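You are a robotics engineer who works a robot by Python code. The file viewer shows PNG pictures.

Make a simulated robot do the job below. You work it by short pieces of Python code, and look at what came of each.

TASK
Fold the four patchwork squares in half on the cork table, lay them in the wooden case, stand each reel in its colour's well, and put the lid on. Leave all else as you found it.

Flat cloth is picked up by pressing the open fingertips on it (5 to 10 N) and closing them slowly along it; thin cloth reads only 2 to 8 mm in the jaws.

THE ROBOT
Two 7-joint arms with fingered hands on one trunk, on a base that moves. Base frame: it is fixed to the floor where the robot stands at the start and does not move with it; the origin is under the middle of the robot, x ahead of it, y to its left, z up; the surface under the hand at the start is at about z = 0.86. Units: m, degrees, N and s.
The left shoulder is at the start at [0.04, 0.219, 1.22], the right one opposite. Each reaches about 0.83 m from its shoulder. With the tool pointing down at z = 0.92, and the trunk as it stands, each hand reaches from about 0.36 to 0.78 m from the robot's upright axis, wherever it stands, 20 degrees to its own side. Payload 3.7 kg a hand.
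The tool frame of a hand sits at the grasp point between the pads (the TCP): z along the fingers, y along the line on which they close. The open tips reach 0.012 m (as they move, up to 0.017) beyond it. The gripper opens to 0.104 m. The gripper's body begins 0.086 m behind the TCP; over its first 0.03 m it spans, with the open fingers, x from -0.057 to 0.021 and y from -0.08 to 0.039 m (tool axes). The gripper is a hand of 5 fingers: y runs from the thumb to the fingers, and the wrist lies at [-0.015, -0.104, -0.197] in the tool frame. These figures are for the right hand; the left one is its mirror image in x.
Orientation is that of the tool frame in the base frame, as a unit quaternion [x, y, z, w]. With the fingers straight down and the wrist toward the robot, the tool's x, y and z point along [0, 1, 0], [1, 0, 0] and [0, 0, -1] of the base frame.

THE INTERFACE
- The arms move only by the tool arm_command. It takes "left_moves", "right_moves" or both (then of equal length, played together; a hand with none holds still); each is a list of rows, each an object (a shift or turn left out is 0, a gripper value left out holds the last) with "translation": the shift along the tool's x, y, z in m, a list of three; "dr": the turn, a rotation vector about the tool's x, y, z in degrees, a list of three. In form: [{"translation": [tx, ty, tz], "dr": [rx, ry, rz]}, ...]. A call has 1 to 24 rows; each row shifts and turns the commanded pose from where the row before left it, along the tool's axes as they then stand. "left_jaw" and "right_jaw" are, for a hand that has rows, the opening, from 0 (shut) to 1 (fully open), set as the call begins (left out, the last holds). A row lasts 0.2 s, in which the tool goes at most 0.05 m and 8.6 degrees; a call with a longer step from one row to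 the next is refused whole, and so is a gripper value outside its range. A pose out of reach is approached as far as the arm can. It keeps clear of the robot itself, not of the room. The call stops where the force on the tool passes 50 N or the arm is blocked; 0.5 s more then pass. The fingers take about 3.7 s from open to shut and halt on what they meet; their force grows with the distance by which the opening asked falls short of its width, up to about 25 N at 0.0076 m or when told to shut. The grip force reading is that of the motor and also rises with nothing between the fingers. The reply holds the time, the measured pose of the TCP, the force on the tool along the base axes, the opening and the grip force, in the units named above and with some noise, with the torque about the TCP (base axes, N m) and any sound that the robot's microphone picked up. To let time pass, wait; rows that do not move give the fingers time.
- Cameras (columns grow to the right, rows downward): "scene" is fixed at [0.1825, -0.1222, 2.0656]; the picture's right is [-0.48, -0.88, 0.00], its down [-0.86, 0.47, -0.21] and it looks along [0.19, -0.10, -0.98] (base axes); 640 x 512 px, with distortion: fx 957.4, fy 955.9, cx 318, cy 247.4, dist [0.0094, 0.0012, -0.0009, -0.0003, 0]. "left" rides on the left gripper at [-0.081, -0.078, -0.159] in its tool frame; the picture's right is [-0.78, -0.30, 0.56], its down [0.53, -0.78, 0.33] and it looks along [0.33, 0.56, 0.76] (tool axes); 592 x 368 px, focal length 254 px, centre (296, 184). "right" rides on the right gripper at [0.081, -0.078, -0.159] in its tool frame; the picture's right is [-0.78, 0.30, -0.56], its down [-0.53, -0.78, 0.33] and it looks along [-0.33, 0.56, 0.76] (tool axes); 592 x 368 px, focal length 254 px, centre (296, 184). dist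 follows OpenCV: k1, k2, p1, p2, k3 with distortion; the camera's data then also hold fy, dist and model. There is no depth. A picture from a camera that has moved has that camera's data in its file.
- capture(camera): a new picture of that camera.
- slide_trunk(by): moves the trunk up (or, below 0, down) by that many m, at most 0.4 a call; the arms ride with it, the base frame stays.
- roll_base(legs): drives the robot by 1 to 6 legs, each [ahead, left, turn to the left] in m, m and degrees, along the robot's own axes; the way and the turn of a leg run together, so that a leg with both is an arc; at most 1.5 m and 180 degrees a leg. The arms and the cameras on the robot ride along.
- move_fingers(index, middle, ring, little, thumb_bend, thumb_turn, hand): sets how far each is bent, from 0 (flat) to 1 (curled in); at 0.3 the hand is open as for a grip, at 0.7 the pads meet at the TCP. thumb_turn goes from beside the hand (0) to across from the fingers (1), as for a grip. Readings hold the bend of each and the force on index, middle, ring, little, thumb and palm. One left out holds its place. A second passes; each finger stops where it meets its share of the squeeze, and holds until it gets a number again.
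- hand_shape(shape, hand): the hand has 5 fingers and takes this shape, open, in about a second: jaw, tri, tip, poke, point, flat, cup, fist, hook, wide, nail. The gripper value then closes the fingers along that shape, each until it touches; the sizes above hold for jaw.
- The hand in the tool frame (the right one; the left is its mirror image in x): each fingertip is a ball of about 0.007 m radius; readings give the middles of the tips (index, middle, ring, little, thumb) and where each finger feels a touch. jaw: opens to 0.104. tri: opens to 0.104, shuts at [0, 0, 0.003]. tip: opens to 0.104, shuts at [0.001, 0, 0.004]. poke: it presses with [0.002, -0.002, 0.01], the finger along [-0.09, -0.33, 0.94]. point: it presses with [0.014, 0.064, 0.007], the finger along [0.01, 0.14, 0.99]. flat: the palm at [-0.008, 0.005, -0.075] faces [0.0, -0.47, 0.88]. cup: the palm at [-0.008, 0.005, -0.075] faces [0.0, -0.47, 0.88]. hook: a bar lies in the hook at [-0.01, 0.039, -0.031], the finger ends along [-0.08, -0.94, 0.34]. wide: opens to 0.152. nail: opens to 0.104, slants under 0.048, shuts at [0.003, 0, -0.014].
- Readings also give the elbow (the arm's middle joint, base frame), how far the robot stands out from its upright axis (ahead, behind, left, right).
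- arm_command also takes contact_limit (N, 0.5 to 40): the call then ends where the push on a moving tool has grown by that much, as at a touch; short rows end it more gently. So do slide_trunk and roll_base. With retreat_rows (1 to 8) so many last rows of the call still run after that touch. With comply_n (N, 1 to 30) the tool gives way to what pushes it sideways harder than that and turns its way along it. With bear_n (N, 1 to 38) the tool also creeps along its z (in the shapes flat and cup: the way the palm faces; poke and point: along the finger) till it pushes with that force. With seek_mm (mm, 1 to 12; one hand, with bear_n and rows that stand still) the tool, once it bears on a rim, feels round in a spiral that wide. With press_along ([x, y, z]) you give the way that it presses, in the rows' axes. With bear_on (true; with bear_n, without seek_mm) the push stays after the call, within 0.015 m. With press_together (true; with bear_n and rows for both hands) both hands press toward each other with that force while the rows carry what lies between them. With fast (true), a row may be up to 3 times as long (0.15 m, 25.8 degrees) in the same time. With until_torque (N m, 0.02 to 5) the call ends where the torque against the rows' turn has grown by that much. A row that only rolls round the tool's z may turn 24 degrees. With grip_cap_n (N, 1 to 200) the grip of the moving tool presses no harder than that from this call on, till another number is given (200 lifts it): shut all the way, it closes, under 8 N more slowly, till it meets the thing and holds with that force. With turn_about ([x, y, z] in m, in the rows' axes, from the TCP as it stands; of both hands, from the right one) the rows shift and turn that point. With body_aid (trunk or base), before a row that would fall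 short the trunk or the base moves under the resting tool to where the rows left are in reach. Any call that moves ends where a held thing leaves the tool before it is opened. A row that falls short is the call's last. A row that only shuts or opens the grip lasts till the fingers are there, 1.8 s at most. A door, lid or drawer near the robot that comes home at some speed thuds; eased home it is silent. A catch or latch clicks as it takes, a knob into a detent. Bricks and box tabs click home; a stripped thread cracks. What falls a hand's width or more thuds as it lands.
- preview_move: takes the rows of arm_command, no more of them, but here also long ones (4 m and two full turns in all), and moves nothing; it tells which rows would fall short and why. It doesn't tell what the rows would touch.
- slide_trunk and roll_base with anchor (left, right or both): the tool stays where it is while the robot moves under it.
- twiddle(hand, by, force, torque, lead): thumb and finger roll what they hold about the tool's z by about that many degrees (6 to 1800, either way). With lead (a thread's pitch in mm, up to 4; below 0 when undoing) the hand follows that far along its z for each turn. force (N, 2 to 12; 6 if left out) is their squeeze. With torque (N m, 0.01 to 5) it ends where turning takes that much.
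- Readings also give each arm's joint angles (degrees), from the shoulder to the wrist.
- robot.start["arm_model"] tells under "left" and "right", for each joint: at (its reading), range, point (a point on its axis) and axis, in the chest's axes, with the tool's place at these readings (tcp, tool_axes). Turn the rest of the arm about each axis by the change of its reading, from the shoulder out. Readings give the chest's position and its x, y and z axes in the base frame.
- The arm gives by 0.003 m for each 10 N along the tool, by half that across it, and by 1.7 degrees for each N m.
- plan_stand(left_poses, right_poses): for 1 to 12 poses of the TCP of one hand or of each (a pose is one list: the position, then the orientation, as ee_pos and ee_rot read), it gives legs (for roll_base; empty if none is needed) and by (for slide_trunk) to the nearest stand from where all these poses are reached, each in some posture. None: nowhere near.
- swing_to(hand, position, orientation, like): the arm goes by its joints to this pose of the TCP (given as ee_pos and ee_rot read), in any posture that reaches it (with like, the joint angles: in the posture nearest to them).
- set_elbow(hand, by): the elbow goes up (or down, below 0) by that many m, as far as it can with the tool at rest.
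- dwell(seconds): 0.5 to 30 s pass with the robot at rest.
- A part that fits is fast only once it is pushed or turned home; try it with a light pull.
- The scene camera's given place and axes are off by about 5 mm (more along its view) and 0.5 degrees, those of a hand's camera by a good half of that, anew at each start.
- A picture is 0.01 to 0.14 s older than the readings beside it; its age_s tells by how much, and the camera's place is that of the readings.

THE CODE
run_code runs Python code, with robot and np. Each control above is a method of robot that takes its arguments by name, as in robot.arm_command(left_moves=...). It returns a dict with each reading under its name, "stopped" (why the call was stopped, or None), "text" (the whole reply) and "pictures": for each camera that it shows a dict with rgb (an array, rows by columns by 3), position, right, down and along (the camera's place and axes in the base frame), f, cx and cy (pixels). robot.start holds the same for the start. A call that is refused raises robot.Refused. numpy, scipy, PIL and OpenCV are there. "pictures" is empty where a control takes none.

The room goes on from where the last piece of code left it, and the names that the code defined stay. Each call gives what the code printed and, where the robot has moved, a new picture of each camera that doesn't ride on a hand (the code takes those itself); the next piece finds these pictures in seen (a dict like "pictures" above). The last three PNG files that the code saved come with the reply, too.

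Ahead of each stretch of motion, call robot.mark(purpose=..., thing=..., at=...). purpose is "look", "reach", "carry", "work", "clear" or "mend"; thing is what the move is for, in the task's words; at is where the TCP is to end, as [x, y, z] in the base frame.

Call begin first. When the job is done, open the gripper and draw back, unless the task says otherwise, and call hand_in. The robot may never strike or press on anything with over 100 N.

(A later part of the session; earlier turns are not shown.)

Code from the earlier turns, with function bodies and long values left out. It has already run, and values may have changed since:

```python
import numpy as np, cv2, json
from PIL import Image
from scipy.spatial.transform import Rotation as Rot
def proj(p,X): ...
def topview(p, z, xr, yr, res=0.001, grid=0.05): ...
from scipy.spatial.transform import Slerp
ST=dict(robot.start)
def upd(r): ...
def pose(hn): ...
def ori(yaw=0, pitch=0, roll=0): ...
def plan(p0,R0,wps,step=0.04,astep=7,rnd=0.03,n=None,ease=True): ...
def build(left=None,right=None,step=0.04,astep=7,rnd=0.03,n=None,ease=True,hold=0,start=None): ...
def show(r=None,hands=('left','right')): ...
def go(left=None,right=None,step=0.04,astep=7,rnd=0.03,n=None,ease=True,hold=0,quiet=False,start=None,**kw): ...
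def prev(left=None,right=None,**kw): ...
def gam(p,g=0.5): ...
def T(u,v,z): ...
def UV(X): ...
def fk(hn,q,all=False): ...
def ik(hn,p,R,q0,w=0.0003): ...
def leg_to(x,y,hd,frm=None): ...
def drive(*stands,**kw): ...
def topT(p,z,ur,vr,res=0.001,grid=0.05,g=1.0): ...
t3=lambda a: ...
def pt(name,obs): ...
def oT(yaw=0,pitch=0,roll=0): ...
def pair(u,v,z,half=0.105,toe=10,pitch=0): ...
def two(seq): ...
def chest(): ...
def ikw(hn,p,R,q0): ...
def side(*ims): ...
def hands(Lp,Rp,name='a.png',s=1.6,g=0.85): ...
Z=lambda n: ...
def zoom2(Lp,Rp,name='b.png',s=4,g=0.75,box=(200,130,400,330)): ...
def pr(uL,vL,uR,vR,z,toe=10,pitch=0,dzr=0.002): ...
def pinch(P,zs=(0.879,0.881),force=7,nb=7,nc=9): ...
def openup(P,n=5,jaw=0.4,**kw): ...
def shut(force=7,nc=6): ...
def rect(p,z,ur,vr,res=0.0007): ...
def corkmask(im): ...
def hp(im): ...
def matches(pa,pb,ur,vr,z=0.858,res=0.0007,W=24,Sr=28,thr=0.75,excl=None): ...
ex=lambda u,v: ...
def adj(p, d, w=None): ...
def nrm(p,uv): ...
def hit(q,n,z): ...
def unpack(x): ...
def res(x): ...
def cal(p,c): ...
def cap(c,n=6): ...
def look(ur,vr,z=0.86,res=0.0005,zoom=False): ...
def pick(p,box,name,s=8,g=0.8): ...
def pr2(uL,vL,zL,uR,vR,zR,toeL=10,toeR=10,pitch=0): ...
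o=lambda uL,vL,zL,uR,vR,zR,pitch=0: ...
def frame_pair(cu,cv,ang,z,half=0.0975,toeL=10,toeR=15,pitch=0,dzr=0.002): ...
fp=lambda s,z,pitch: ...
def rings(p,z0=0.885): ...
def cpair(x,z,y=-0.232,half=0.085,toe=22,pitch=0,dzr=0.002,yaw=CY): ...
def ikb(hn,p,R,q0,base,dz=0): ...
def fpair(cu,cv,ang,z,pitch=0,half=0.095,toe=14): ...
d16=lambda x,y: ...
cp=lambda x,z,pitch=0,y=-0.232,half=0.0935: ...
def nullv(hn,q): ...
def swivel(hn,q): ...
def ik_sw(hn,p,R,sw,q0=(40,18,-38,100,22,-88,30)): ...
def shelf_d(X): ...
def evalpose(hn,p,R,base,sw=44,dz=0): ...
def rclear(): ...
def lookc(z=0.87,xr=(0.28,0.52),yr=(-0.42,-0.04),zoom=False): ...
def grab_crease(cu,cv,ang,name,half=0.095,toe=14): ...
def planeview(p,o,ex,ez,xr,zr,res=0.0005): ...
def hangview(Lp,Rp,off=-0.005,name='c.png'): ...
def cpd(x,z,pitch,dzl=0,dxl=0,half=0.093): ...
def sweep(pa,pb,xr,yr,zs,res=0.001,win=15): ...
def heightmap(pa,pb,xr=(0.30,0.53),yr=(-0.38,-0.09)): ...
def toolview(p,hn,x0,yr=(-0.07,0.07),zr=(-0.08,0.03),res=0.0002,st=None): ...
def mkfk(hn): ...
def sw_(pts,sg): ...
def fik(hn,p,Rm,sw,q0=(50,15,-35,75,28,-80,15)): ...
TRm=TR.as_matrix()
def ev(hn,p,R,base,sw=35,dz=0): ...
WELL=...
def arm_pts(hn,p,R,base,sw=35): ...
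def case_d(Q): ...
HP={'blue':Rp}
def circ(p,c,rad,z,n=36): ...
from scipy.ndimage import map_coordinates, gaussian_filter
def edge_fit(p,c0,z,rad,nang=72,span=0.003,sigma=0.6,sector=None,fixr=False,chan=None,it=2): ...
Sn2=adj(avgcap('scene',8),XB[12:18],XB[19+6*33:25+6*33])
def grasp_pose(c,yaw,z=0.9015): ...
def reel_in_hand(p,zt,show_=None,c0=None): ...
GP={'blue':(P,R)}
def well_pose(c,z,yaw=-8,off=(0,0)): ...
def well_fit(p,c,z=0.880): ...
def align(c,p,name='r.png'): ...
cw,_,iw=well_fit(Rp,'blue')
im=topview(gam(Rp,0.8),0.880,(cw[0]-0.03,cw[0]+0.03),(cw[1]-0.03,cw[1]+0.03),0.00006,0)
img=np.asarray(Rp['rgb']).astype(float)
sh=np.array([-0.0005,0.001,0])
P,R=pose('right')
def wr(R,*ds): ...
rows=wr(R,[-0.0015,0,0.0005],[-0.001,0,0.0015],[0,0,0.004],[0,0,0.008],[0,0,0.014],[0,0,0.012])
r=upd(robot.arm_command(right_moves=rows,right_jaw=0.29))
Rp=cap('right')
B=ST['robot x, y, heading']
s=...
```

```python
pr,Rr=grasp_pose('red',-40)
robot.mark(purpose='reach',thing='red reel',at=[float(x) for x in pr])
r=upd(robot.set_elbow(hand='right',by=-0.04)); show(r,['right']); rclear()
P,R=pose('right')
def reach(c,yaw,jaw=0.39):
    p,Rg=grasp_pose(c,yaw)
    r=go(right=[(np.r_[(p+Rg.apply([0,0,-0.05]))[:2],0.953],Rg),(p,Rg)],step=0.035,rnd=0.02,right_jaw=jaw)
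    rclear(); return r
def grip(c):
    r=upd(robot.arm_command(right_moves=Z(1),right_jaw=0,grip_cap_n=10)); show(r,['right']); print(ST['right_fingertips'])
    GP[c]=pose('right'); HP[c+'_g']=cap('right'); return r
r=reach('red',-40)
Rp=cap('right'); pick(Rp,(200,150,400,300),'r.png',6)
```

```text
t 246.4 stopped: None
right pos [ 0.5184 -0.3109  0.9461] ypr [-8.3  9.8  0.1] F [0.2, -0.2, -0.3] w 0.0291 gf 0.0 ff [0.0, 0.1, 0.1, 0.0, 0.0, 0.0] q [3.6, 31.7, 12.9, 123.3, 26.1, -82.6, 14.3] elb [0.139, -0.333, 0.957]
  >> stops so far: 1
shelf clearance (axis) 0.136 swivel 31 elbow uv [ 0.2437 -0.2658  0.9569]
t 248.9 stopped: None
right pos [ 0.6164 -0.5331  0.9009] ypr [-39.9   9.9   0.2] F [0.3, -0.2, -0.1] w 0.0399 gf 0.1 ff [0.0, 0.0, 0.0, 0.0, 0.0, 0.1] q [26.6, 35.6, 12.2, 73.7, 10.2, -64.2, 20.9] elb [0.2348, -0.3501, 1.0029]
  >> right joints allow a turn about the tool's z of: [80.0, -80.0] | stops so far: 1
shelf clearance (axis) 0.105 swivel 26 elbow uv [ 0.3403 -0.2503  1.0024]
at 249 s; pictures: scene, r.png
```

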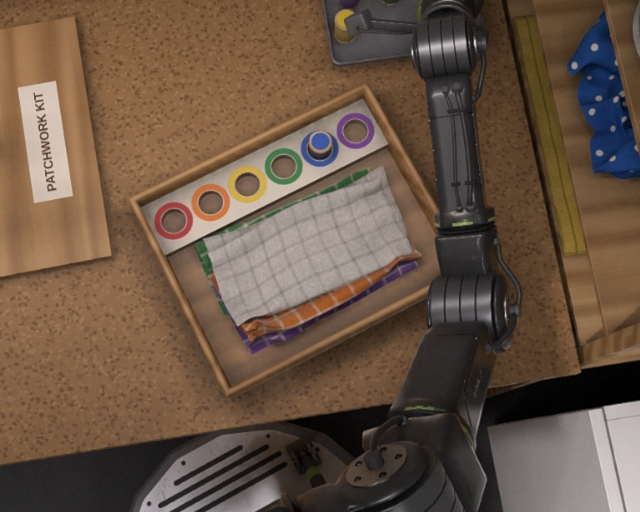

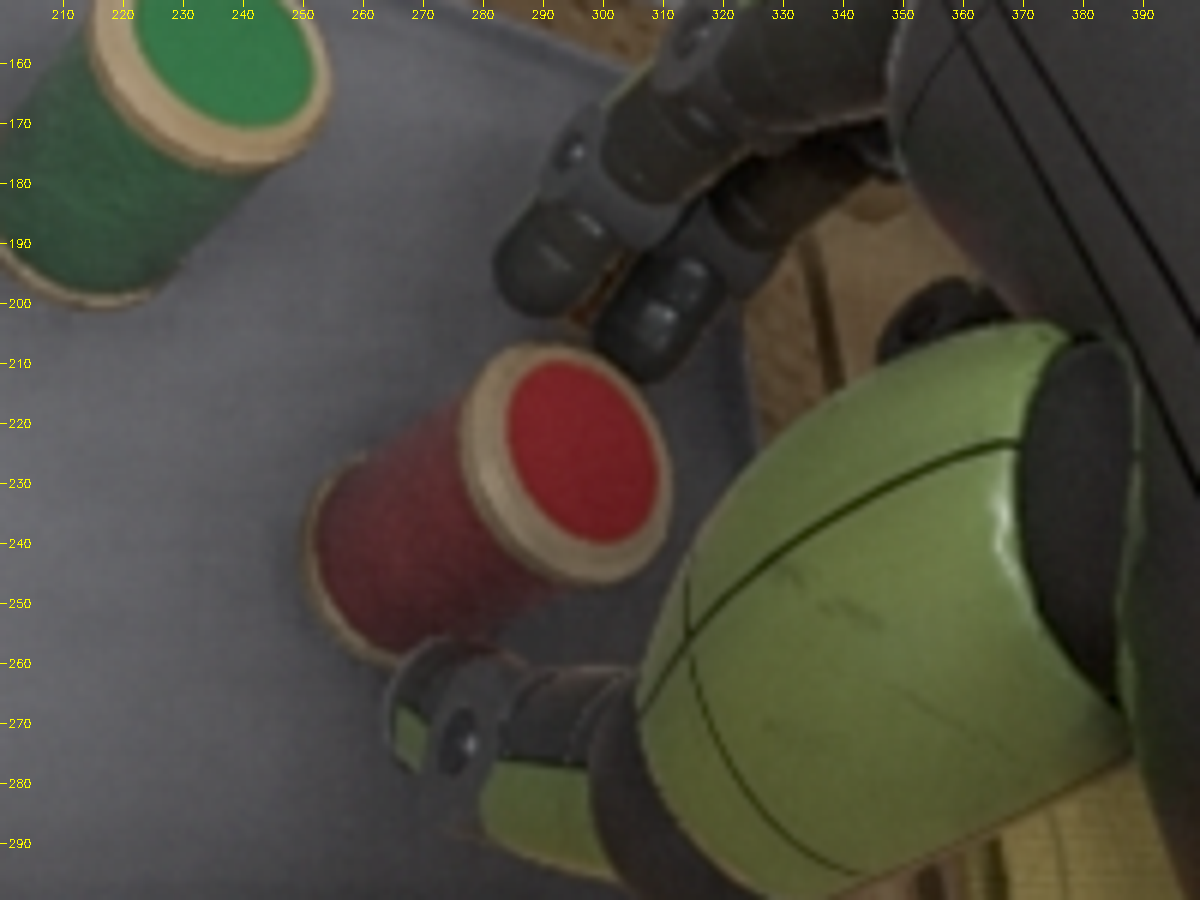

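```python
r=grip('red')
def sim(hn,q0,wps,n=30):
    c,C=chest(); q=np.array(q0,float); out=[]
    p0,R0=fk(hn,q)[:2]
    R0=R0 if isinstance(R0,Rot) else Rot.from_matrix(R0)
    for (pw,Rw) in wps:
        p1=C.inv().apply(np.array(pw)-c); R1=C.inv()*Rw
        sl=Slerp([0,1],Rot.concatenate([R0,R1]))
        for t in np.linspace(0,1,n+1)[1:]:
            pt=p0+(p1-p0)*t; Rt=sl(t)
            for _ in range(2):
                def f(qq):
                    a,b=fk(hn,qq)[:2]; b=b if isinstance(b,Rot) else Rot.from_matrix(b)
                    return np.r_[a-pt,(b*Rt.inv()).as_rotvec()]
                e=f(q); J=np.array([(f(q+0.01*np.eye(7)[k])-e)/0.01 for k in range(7)]).T
                q=q-np.linalg.pinv(J)@e
            pts=fk(hn,q,True)[2]; W=C.apply(pts)+c
            tt=np.linspace(0,1,13)[:,None]; Q=np.vstack([W[1]+(W[3]-W[1])*tt,W[3]+(W[5]-W[3])*tt]); QU=Q@TRm
            out.append((swivel(hn,q),np.hypot(np.maximum(0.265-QU[:,0],0),np.maximum(QU[:,1]+0.40,0)).min(),case_d(Q),W[3][2],*q))
        p0,R0=p1,R1
    return np.array(out)
# check on the last moves
o=sim('right',[19.3, 44.1, 1.5, 84.3, 26.0, -61.8, 21.7],[(np.array([0.6138,-0.4682,0.972]),ori(-25,10)),(np.array([0.522,-0.312,0.972]),ori(-8,10)),(np.array([0.522,-0.312,0.929]),ori(-8,10))],10); print(np.round(o[-1],3))
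o=sim('right',[3.6, 31.7, 12.9, 123.3, 26.1, -82.6, 14.3],[(pr+[-0.005,0.005,0.052],Rr),(pr,Rr)],10); print(np.round(o[-1],3))
P,R=pose('right')
for yw in (-8,5,15):
    pw,Rw=well_pose('red',0.91,yw)
    o=sim('right',ST['right_joint angles'],[(np.r_[P[:2],0.972],R),(np.r_[pw[:2],0.972],Rw),(pw,Rw)],10)
    print(yw,'min shelf',o[:,1].min().round(3),'min case',o[:,2].min().round(3),'min elbz',o[:,3].min().round(3),np.round(o[-1],3))
```

```text
t 250.6 stopped: None
right pos [ 0.6164 -0.5329  0.9012] ypr [-39.9  10.    0.3] F [0.2, -0.2, -0.2] w 0.0237 gf 8.1 ff [2.7, 4.0, 0.0, 0.1, 6.7, 0.1] q [26.6, 35.6, 12.2, 73.8, 10.2, -64.3, 20.9] elb [0.2348, -0.3501, 1.0029]
  >> right joints allow a turn about the tool's z of: [80.0, -80.0] | stops so far: 1
[[0.0082, 0.0193, 0.0042], [-0.0088, 0.0185, 0.0039], [-0.0254, -0.0071, -0.0598], [-0.0362, -0.0071, -0.0675], [-0.0004, -0.0184, 0.0032]]
[ 47.188   0.084   0.137   0.994  -0.452  43.595   5.527 120.92   28.811 -72.315  25.709]
[ 25.324   0.137   0.099   1.004  27.171  35.535  12.101  72.595   9.898 -63.699  20.621]
-8 min shelf 0.137 min case 0.061 min elbz 0.925 [ 21.05    0.237   0.072   0.925  11.938  15.53  -23.87  124.498  -6.975 -89.575  34.04 ]
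5 min shelf 0.137 min case 0.068 min elbz 0.928 [ 23.523   0.217   0.077   0.928  10.508  18.797 -19.061 124.978   6.136 -83.063  22.461]
15 min shelf 0.137 min case 0.072 min elbz 0.933 [ 25.589   0.204   0.079   0.933  10.255  21.155 -15.673 123.953  17.146 -79.236  12.667]
at 251 s; pictures: scene
```

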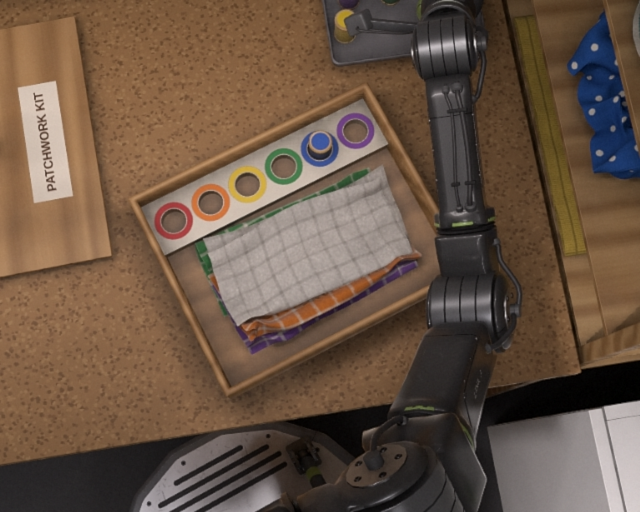

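```python
P,R=pose('right'); B=ST['robot x, y, heading']
GY={'red':-40,'yellow':12,'purple':-20,'green':-30,'orange':-48}
WY={'red':8,'yellow':0,'purple':-10,'green':-8,'orange':0}
for sw in (26,32,36,40):
    q0,e,Q,W=arm_pts('right',P,R,B,sw); print('sw',sw,'elbow z',W[3][2].round(3))
    q=q0; cur=(P,R)
    for i,c in enumerate(['red','yellow','purple','green','orange']):
        wps=[]
        if i>0:
            p,Rg=grasp_pose(c,GY[c]); wps+=[(np.r_[cur[0][:2],0.95],cur[1]),(np.r_[p[:2],0.953],Rg),(p,Rg)]; cur=(p,Rg)
        pw,Rw=well_pose(c,0.91,WY[c]); wps+=[(np.r_[cur[0][:2],0.968],cur[1]),(np.r_[pw[:2],0.968],Rw),(pw,Rw)]; cur=(pw,Rw)
        o=sim('right',q,wps,4); q=o[-1,4:]
        print('  ',c,'shelf',o[:,1].min().round(3),'case',o[:,2].min().round(3),'elbz',o[:,3].min().round(3),'sw end',o[-1,0].round(0),'q4min',o[:,7].min().round(0))
```

```text
sw 26 elbow z 1.006
   red shelf 0.137 case 0.071 elbz 0.93 sw end 25.0 q4min 73.0
   yellow shelf 0.113 case 0.075 elbz 0.932 sw end 38.0 q4min 65.0
   purple shelf 0.076 case 0.106 elbz 0.96 sw end 44.0 q4min 63.0
   green shelf 0.081 case 0.114 elbz 0.968 sw end 41.0 q4min 61.0
   orange shelf 0.108 case 0.092 elbz 0.952 sw end 36.0 q4min 44.0
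sw 32 elbow z 1.014
   red shelf 0.125 case 0.075 elbz 0.941 sw end 31.0 q4min 73.0
   yellow shelf 0.089 case 0.079 elbz 0.943 sw end 45.0 q4min 65.0
   purple shelf 0.046 case 0.118 elbz 0.981 sw end 54.0 q4min 63.0
   green shelf 0.052 case 0.129 elbz 0.997 sw end 51.0 q4min 61.0
   orange shelf 0.077 case 0.104 elbz 0.974 sw end 44.0 q4min 44.0
sw 36 elbow z 1.02
   red shelf 0.111 case 0.077 elbz 0.95 sw end 34.0 q4min 73.0
   yellow shelf 0.075 case 0.082 elbz 0.952 sw end 50.0 q4min 65.0
   purple shelf 0.029 case 0.126 elbz 0.996 sw end 61.0 q4min 63.0
   green shelf 0.034 case 0.139 elbz 1.018 sw end 57.0 q4min 61.0
   orange shelf 0.06 case 0.11 elbz 0.988 sw end 49.0 q4min 44.0
sw 40 elbow z 1.027
   red shelf 0.098 case 0.081 elbz 0.959 sw end 38.0 q4min 73.0
   yellow shelf 0.063 case 0.085 elbz 0.96 sw end 55.0 q4min 65.0
   purple shelf 0.014 case 0.134 elbz 1.011 sw end 69.0 q4min 63.0
   green shelf 0.019 case 0.147 elbz 1.038 sw end 63.0 q4min 61.0
   orange shelf 0.047 case 0.116 elbz 0.999 sw end 52.0 q4min 44.0
at 251 s; pictures: none, as the robot has not moved
```

```python
def carry(c,yaw,zc=0.968):
    P,R=pose('right'); p=HP[c+'_g']
    ct,rt,it_,cb,ib=reel_in_hand(p,0.904)
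    bt=R.inv().apply(np.r_[cb,0.862]-P); print('in hand: top',np.round(R.inv().apply(np.r_[ct,0.904]-P),4),round(it_,2),'bottom',np.round(bt,4),round(ib,2))
    Rw=ori(yaw,10); w=np.array(WELL[c])+[-0.0002,0.0024]+ori(yaw+8,0).apply([0,0.0005,0])[:2]
    pw=np.r_[w-Rw.apply(bt)[:2],P[2]+0.0205]
    robot.mark(purpose='carry',thing=c+' reel',at=[float(pw[0]),float(pw[1]),0.909])
    r=go(right=[(np.r_[P[:2],zc+0.004],R),(np.r_[pw[:2],zc+0.004],Rw),(pw,Rw)],step=0.035,rnd=0.02,hold=1)
    rclear(); print(ST['right_fingertips'])
    Rp=cap('right',10); HP[c+'_h']=Rp
    return r,align(c,Rp)
r,d=carry('red',10)
```

```text
in hand: top [-0.0001  0.0026 -0.0024] 0.64 bottom [ 0.0006 -0.0035  0.0392] 0.73
t 254.5 stopped: None
right pos [ 0.5223 -0.1021  0.9209] ypr [9.8 9.9 0.1] F [0.1, -0.2, -0.5] w 0.0233 gf 10.1 ff [4.1, 5.1, 0.0, 0.0, 9.1, 0.0] q [11.3, 19.7, -17.5, 126.6, 11.4, -84.0, 18.3] elb [0.1801, -0.264, 0.931]
  >> right joints allow a turn about the tool's z of: [70.0, -230.0] | stops so far: 1
shelf clearance (axis) 0.214 swivel 24 elbow uv [ 0.2593 -0.1861  0.9313]
[[0.0082, 0.0193, 0.0042], [-0.0088, 0.0185, 0.0039], [-0.0256, -0.0038, -0.0652], [-0.0374, -0.0059, -0.0718], [-0.0004, -0.0184, 0.0032]]
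top [ 0.5238 -0.1014] 0.0151 0.61 bottom [ 0.5272 -0.1002] 0.75 well [ 0.5242 -0.1025] 0.79 well-bottom mm [-3.1 -2.3] well-top [ 0.4 -1. ]
at 255 s; pictures: scene, r.png
```

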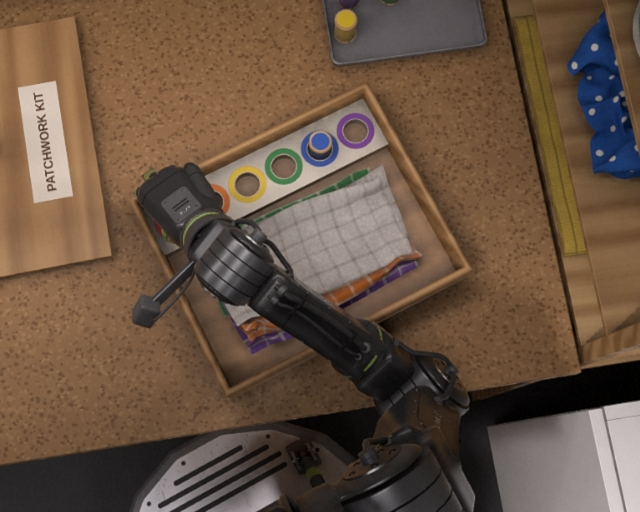

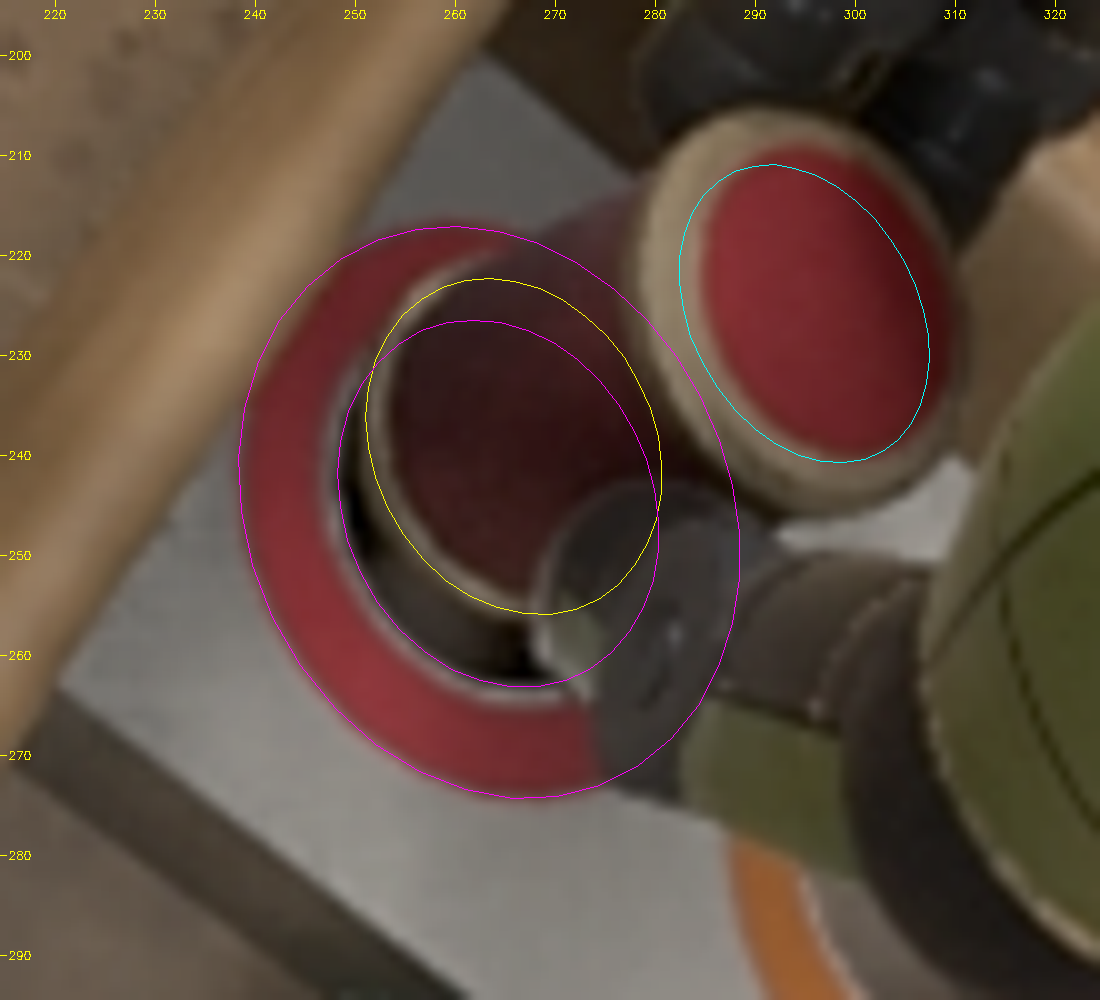

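```python
def disc_centre(p,z,guess):
    """centroid-based start for the coloured top disc"""
    uv=proj(p,np.array([np.r_[guess[:2],z]]))[0]; img=np.asarray(p['rgb']).astype(float)
    a=np.linspace(0,2*np.pi,48,endpoint=False); best=None
    ch=img/(img.sum(2,keepdims=True)+12)
    def samp(c,rad):
        u=proj(p,np.c_[c[0]+rad*np.cos(a),c[1]+rad*np.sin(a),np.full(48,z)])
        return np.stack([map_coordinates(ch[...,k],[u[:,1],u[:,0]],order=1) for k in range(3)],1)
    def score(c): return -np.mean(np.minimum(np.linalg.norm(samp(c,0.0108)-samp(c,0.0130),axis=1),0.3))
    g=[(score(guess[:2]+np.array([dx,dy])),dx,dy) for dx in np.arange(-0.005,0.0051,0.001) for dy in np.arange(-0.005,0.0051,0.001)]
    _,dx,dy=min(g)
    from scipy.optimize import minimize
    o=minimize(lambda x:score(guess[:2]+x/1000),[dx*1000,dy*1000],method='Nelder-Mead',options=dict(xatol=0.02,initial_simplex=np.array([dx,dy])*1000+np.array([[0,0],[.5,0],[0,.5]])))
    return guess[:2]+o.x/1000
def reel_in_hand(p,zt,P=None):
    P=pose('right')[0] if P is None else P
    ct=disc_centre(p,zt,P)
    d=np.array(p['position'])[:2]-ct; az=np.degrees(np.arctan2(d[1],d[0]))
    sec=lambda a:(((a-az+180)%360-180)>-75)&(((a-az+180)%360-180)<35)
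    img=np.asarray(p['rgb']).astype(float); lum=img@[0.45,0.45,0.1]
    a=np.radians(az+np.linspace(-80,32,40)); zb=zt-0.0405
    def samp(c,rad):
        u=proj(p,np.c_[c[0]+rad*np.cos(a),c[1]+rad*np.sin(a),np.full(len(a),zb)]); return np.log(5+map_coordinates(lum,[u[:,1],u[:,0]],order=3,prefilter=False))
    def score(c):   # bright flange ridge between thread and background
        m=samp(c,0.0137); return -np.mean(np.minimum(m-samp(c,0.0121),0.6)+np.minimum(m-samp(c,0.0153),0.4))
    def score2(c):
        m=samp(c,0.0137); i=m-samp(c,0.0121); o=m-samp(c,0.0153); return -np.mean(i+o-0.5*np.abs(i-o))
    g=[(score2(ct+np.array([dx,dy])),dx,dy) for dx in np.arange(-0.006,0.0061,0.0005) for dy in np.arange(-0.006,0.0061,0.0005)]
    _,dx,dy=min(g)
    cb,rb,ib=edge_fit(p,ct+[dx,dy],zb,0.0145,span=0.0013,it=2,sector=sec,fixr=True,nang=144,chan=(-1,-0.5,0.7))
    print('   ridge',np.round(ct+[dx,dy],4),'edge',np.round(cb,4))
    return ct,0.0119,1.0,cb,ib
for c in ('blue','red'):
    P,R=GP[c]; ct,_,_,cb,ib=reel_in_hand(HP[c+'_g'],0.904,P); print(c,'at grasp: bottom-top mm',np.round((cb-ct)*1000,1),'tool top',np.round(R.inv().apply(np.r_[ct,0.904]-P),4))
Rp=HP['red_h']; d=align('red',Rp)
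P,R=pose('right'); cw=well_fit(Rp,'red')[0]
im=topview(gam(Rp,0.7),0.880,(cw[0]-0.03,cw[0]+0.03),(cw[1]-0.03,cw[1]+0.03),0.00006,0)
for rad,col in((0.0159,(255,0,255)),(0.0244,(255,0,255))): cv2.circle(im,(500,500),int(rad/0.00006),col,1)
Image.fromarray(im).save('g.png')
```

```text
ridge [ 0.6142 -0.4682] edge [ 0.6142 -0.4683]
blue at grasp: bottom-top mm [0.5 0.4] tool top [-0.0005  0.0005 -0.0022]
   ridge [ 0.6198 -0.5342] edge [ 0.6195 -0.5345]
red at grasp: bottom-top mm [1.1 2.2] tool top [-0.0017  0.0044 -0.0021]
   ridge [ 0.5272 -0.1003] edge [ 0.5272 -0.1002]
top [ 0.5262 -0.1028] 0.0119 1.0 bottom [ 0.5272 -0.1002] 0.75 well [ 0.5242 -0.1025] 0.79 well-bottom mm [-3.1 -2.3] well-top [-2.   0.3]
at 255 s; pictures: r.png, g.png
```

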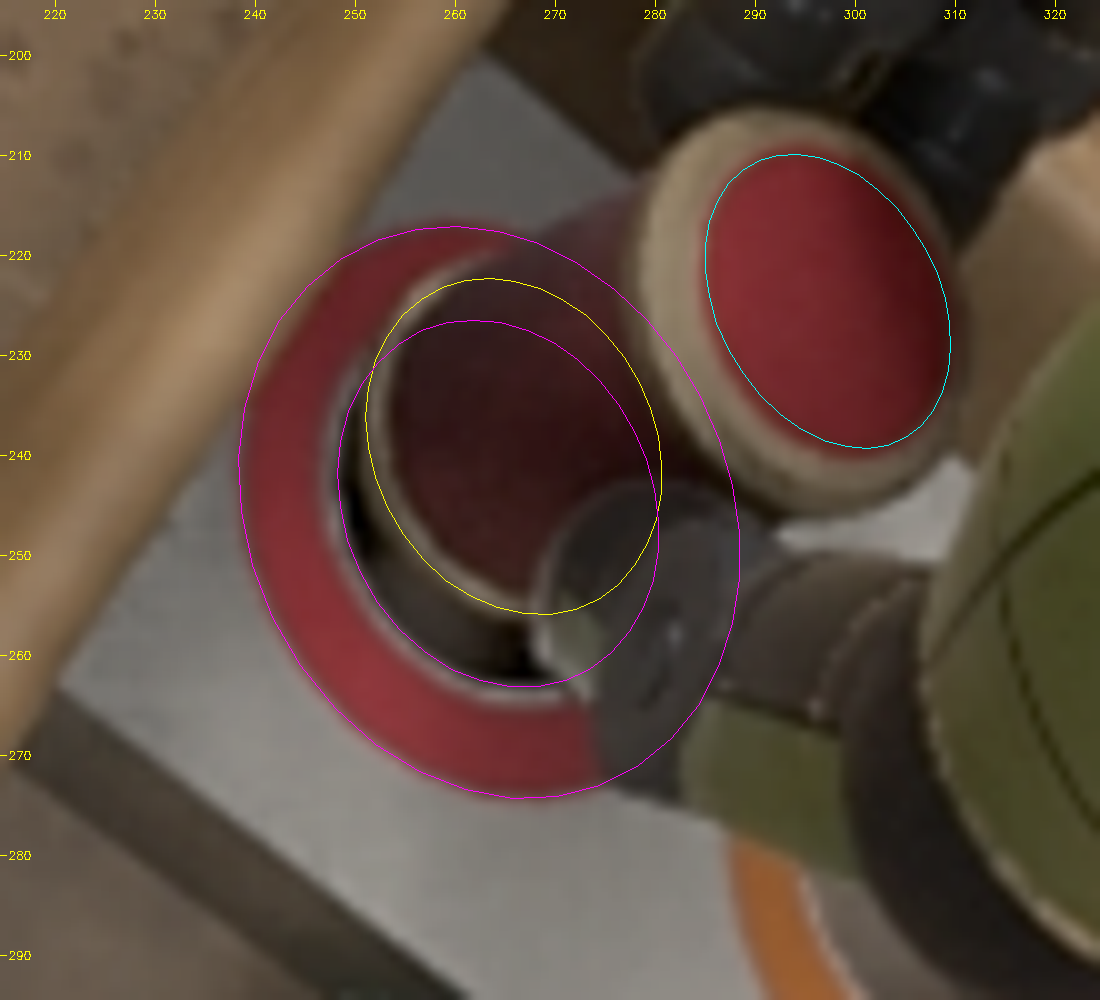

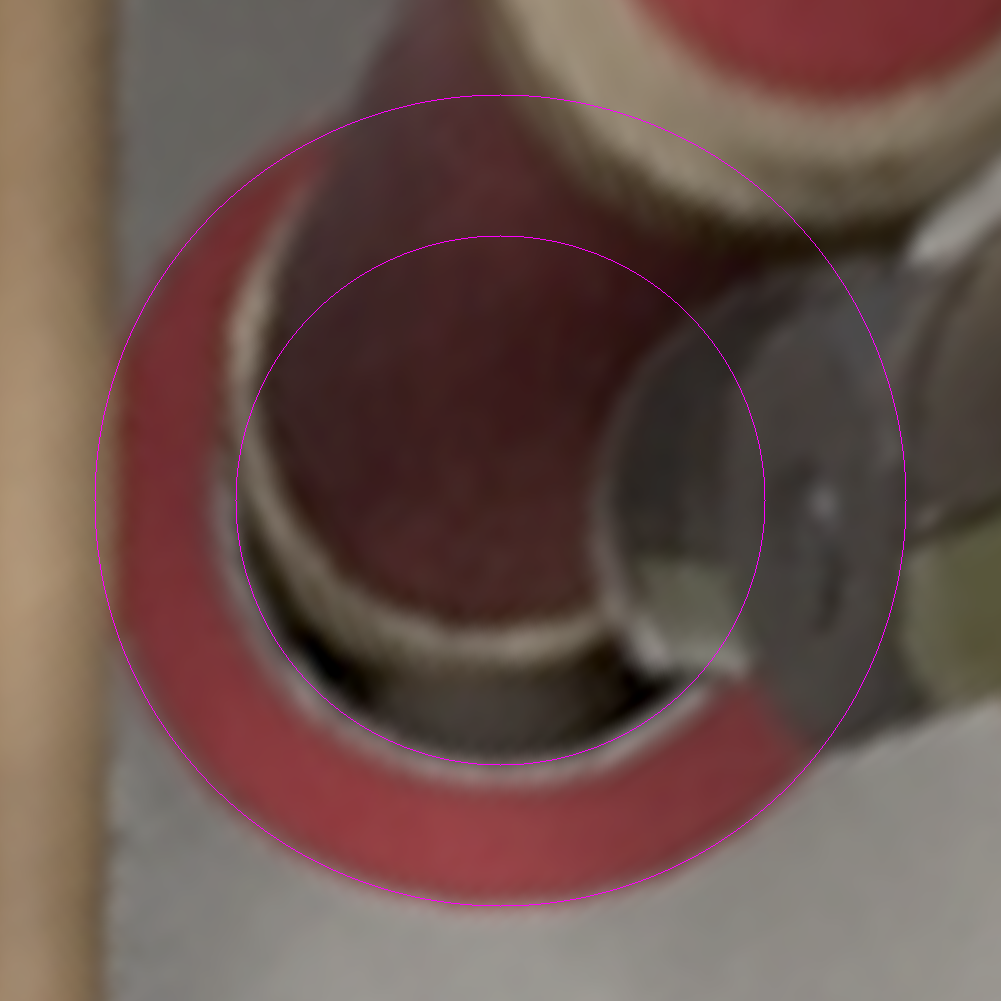

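```python
def insert(c,sh,zend=0.9085):
    P,R=pose('right'); dz=(P[2]-zend)
    rows=wr(R,[sh[0],sh[1],0],[0,0,-0.0005],*[[0,0,-(dz-0.0005)/3]]*3)
    r=upd(robot.arm_command(right_moves=rows,contact_limit=3.5)); show(r,['right']); print(ST['right_fingertips'])
    Rp=cap('right'); HP[c+'_i']=Rp; pick(Rp,(190,160,370,310),'r.png',7); return r
r=insert('red',(-0.0030,-0.0021))
```

```text
t 256.0 stopped: None
right pos [ 0.5185 -0.1046  0.9093] ypr [ 9.6 10.   0.1] F [-1.2, -0.3, 0.6] w 0.0234 gf 10.5 ff [3.9, 7.2, 0.1, 0.0, 9.6, 0.0] q [9.2, 20.2, -17.4, 126.1, 10.9, -81.5, 18.2] elb [0.1689, -0.2661, 0.9287]
  >> right joints allow a turn about the tool's z of: [70.0, -230.0] | stops so far: 1
[[0.0082, 0.0193, 0.0042], [-0.009, 0.0187, 0.0043], [-0.0256, -0.0038, -0.0652], [-0.0374, -0.0059, -0.0718], [-0.0004, -0.0184, 0.0032]]
at 256 s; pictures: scene, r.png
```

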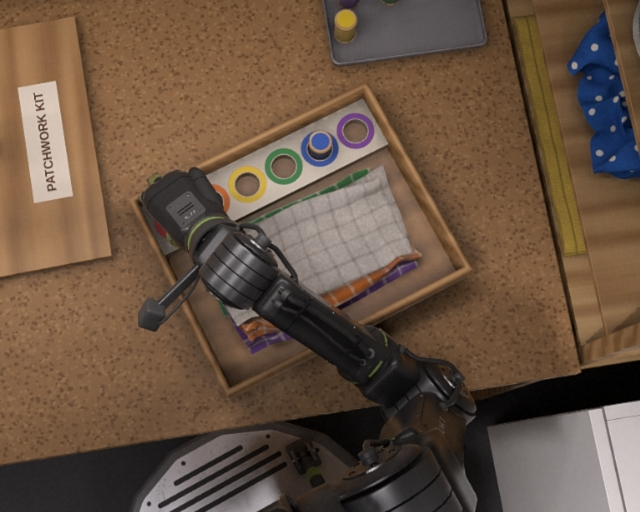

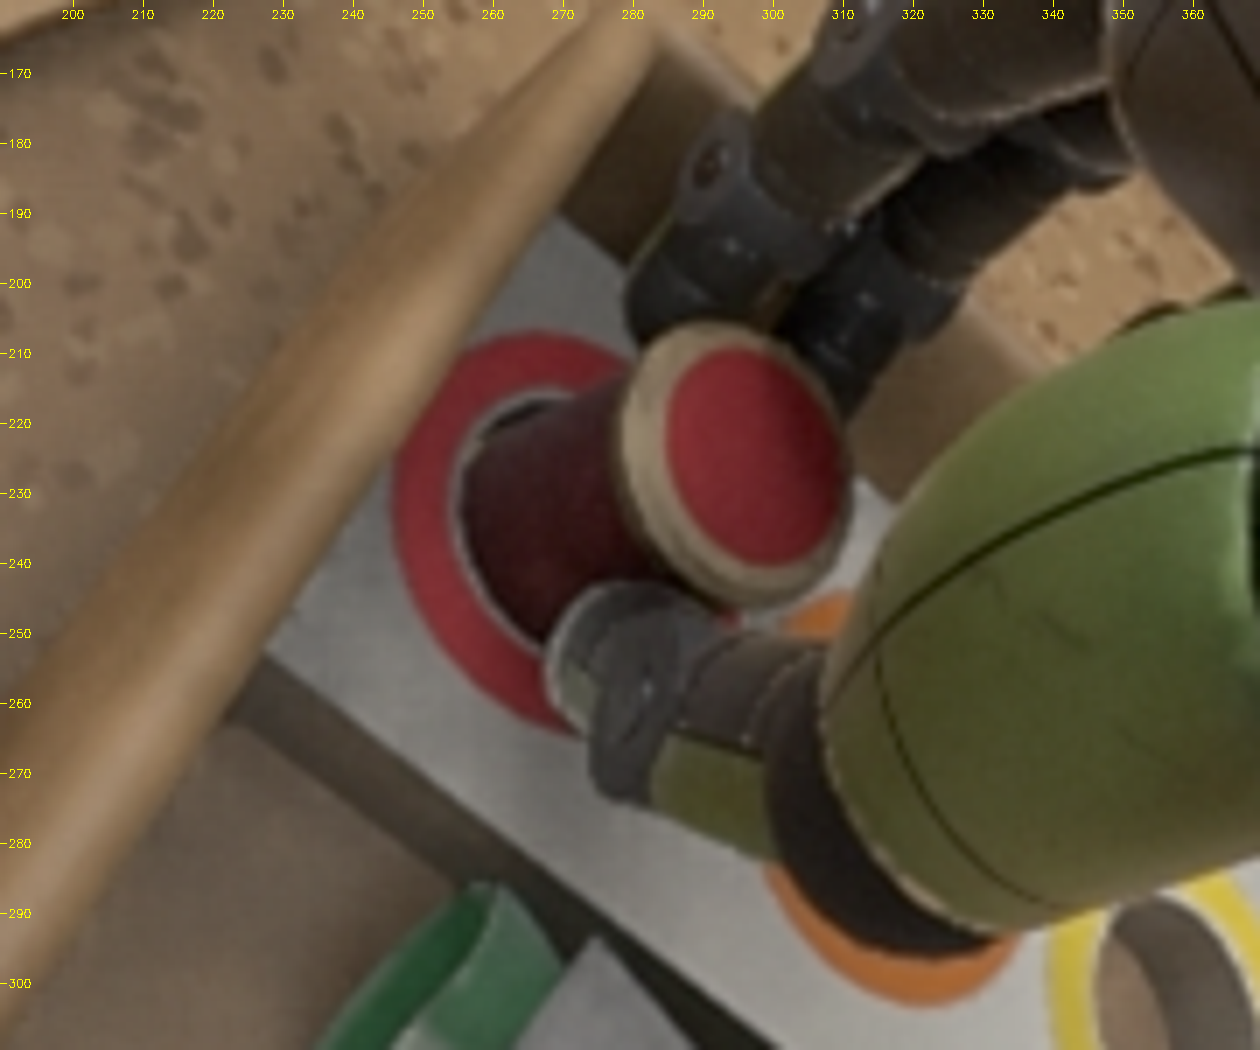

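```python
def release(c):
    P,R=pose('right')
    robot.mark(purpose='clear',thing=c+' reel',at=[float(P[0]-0.002),float(P[1]),0.945])
    rows=wr(R,[-0.0015,0,0.0005],[-0.001,0,0.0015],[0,0,0.004],[0,0,0.008],[0,0,0.012],[0,0,0.010])
    r=upd(robot.arm_command(right_moves=rows,right_jaw=float((ST['right_gripper_width']+0.0095)/0.104))); show(r,['right'])
    Rp=cap('right'); HP[c+'_r']=Rp; pick(Rp,(150,160,370,330),'r.png',6); return r
r=release('red')
def simseq(order,GY,WY):
    q=ST['right_joint angles']; cur=pose('right'); res=[]
    for c in order:
        p,Rg=grasp_pose(c,GY[c]); wps=[(np.r_[cur[0][:2],0.945],cur[1]),(np.r_[p[:2],0.953],Rg),(p,Rg)]; cur=(p,Rg)
        pw,Rw=well_pose(c,0.91,WY[c]); wps+=[(np.r_[cur[0][:2],0.968],cur[1]),(np.r_[pw[:2],0.968],Rw),(pw,Rw)]; cur=(pw,Rw)
        o=sim('right',q,wps,4); q=o[-1,4:]
        res.append(f"{c} sh {o[:,1].min():.3f} cs {o[:,2].min():.3f} ez {o[:,3].min():.3f} sw {o[-1,0]:.0f}")
    print(' | '.join(res))
GY={'yellow':22,'purple':-10,'green':-25,'orange':-48}; WY={'yellow':0,'purple':-8,'green':-5,'orange':0}
for order in (['yellow','purple','green','orange'],['orange','green','yellow','purple'],['yellow','orange','green','purple'],['green','orange','yellow','purple']): simseq(order,GY,WY)
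GY2=dict(GY,purple=22,yellow=0)
for order in (['purple','yellow','green','orange'],['orange','green','purple','yellow']): simseq(order,GY2,WY)
```

```text
t 258.3 stopped: None
right pos [ 0.5162 -0.1046  0.9439] ypr [ 9.8  9.9 -0. ] F [0.0, -0.1, -0.2] w 0.0333 gf 0.1 ff [0.0, 0.0, 0.1, 0.0, 0.0, 0.0] q [13.4, 19.9, -16.6, 129.7, 13.0, -89.0, 18.6] elb [0.191, -0.265, 0.9348]
  >> right joints allow a turn about the tool's z of: [70.0, -230.0] | stops so far: 1
yellow sh 0.099 cs 0.082 ez 0.935 sw 41 | purple sh 0.052 cs 0.113 ez 0.970 sw 52 | green sh 0.059 cs 0.128 ez 0.995 sw 50 | orange sh 0.080 cs 0.102 ez 0.970 sw 42
orange sh 0.115 cs 0.082 ez 0.930 sw 25 | green sh 0.144 cs 0.086 ez 0.932 sw 31 | yellow sh 0.102 cs 0.104 ez 0.946 sw 40 | purple sh 0.056 cs 0.111 ez 0.967 sw 51
yellow sh 0.099 cs 0.082 ez 0.935 sw 41 | orange sh 0.109 cs 0.095 ez 0.956 sw 37 | green sh 0.093 cs 0.097 ez 0.958 sw 46 | purple sh 0.045 cs 0.126 ez 0.985 sw 55
green sh 0.142 cs 0.082 ez 0.935 sw 32 | orange sh 0.115 cs 0.082 ez 0.931 sw 25 | yellow sh 0.100 cs 0.086 ez 0.932 sw 41 | purple sh 0.053 cs 0.112 ez 0.969 sw 52
purple sh 0.052 cs 0.082 ez 0.935 sw 53 | yellow sh 0.058 cs 0.122 ez 0.993 sw 50 | green sh 0.069 cs 0.125 ez 0.995 sw 55 | orange sh 0.067 cs 0.107 ez 0.980 sw 46
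orange sh 0.115 cs 0.082 ez 0.930 sw 25 | green sh 0.144 cs 0.086 ez 0.932 sw 31 | purple sh 0.055 cs 0.104 ez 0.946 sw 51 | yellow sh 0.062 cs 0.121 ez 0.989 sw 49
at 258 s; pictures: scene, r.png
```

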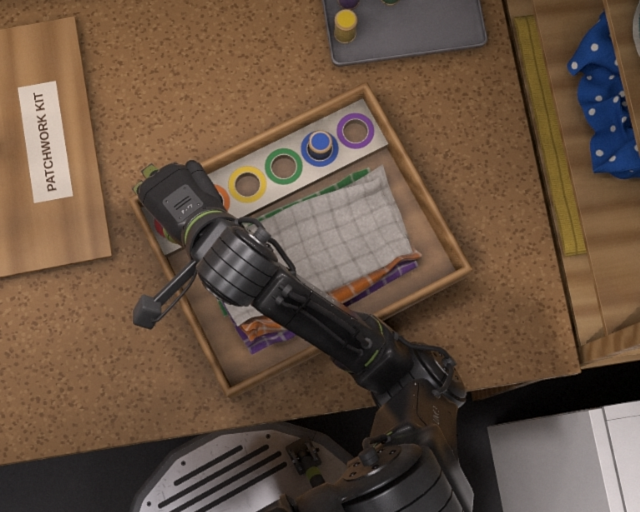

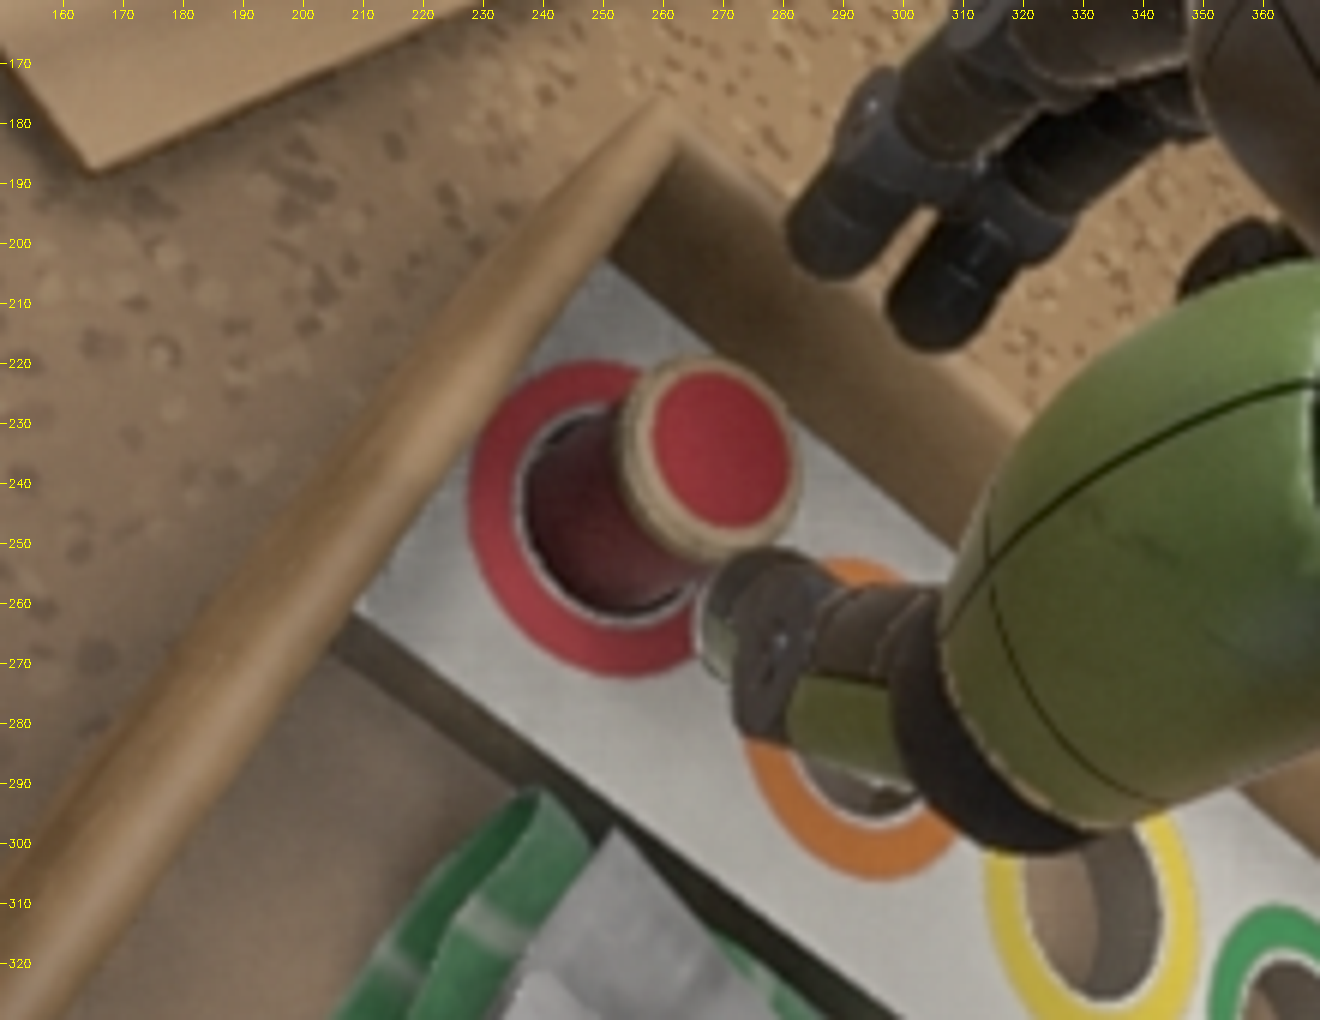

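```python
def ov(p,s=2,g=0.7):
    big=np.array(Image.fromarray(gam(p,g)['rgb']).resize((p['rgb'].shape[1]*s,p['rgb'].shape[0]*s),Image.BICUBIC))
    return big
def line3(im,p,A,Bq,col,s):
    X=np.array(A)+np.linspace(0,1,40)[:,None]*(np.array(Bq)-np.array(A))
    ok=(X-np.array(p['position']))@np.array(p['along'])>0.03
    uv=proj(p,X[ok]); cv2.polylines(im,[np.round((uv+0.5)*s-0.5).astype(np.int32)],False,col,1)
a=ov(HP['red_g']); b=ov(HP['blue']); c_=ov(Sn2)
for im,p in((a,HP['red_g']),(b,HP['blue']),(c_,Sn2)):
    line3(im,p,T(0.26,-0.40,0.858),T(0.88,-0.40,0.858),(0,255,255),2)
    line3(im,p,T(0.88,-0.40,0.858),T(0.88,-0.40,1.3),(255,0,255),2)
    line3(im,p,T(0.88,-0.40,0.858),T(0.88,0.2,0.858),(0,255,255),2)
Image.fromarray(np.vstack([a,b])).save('a.png'); Image.fromarray(c_[:,640:]).save('b.png')
```

```text
at 258 s; pictures: a.png, b.png
```

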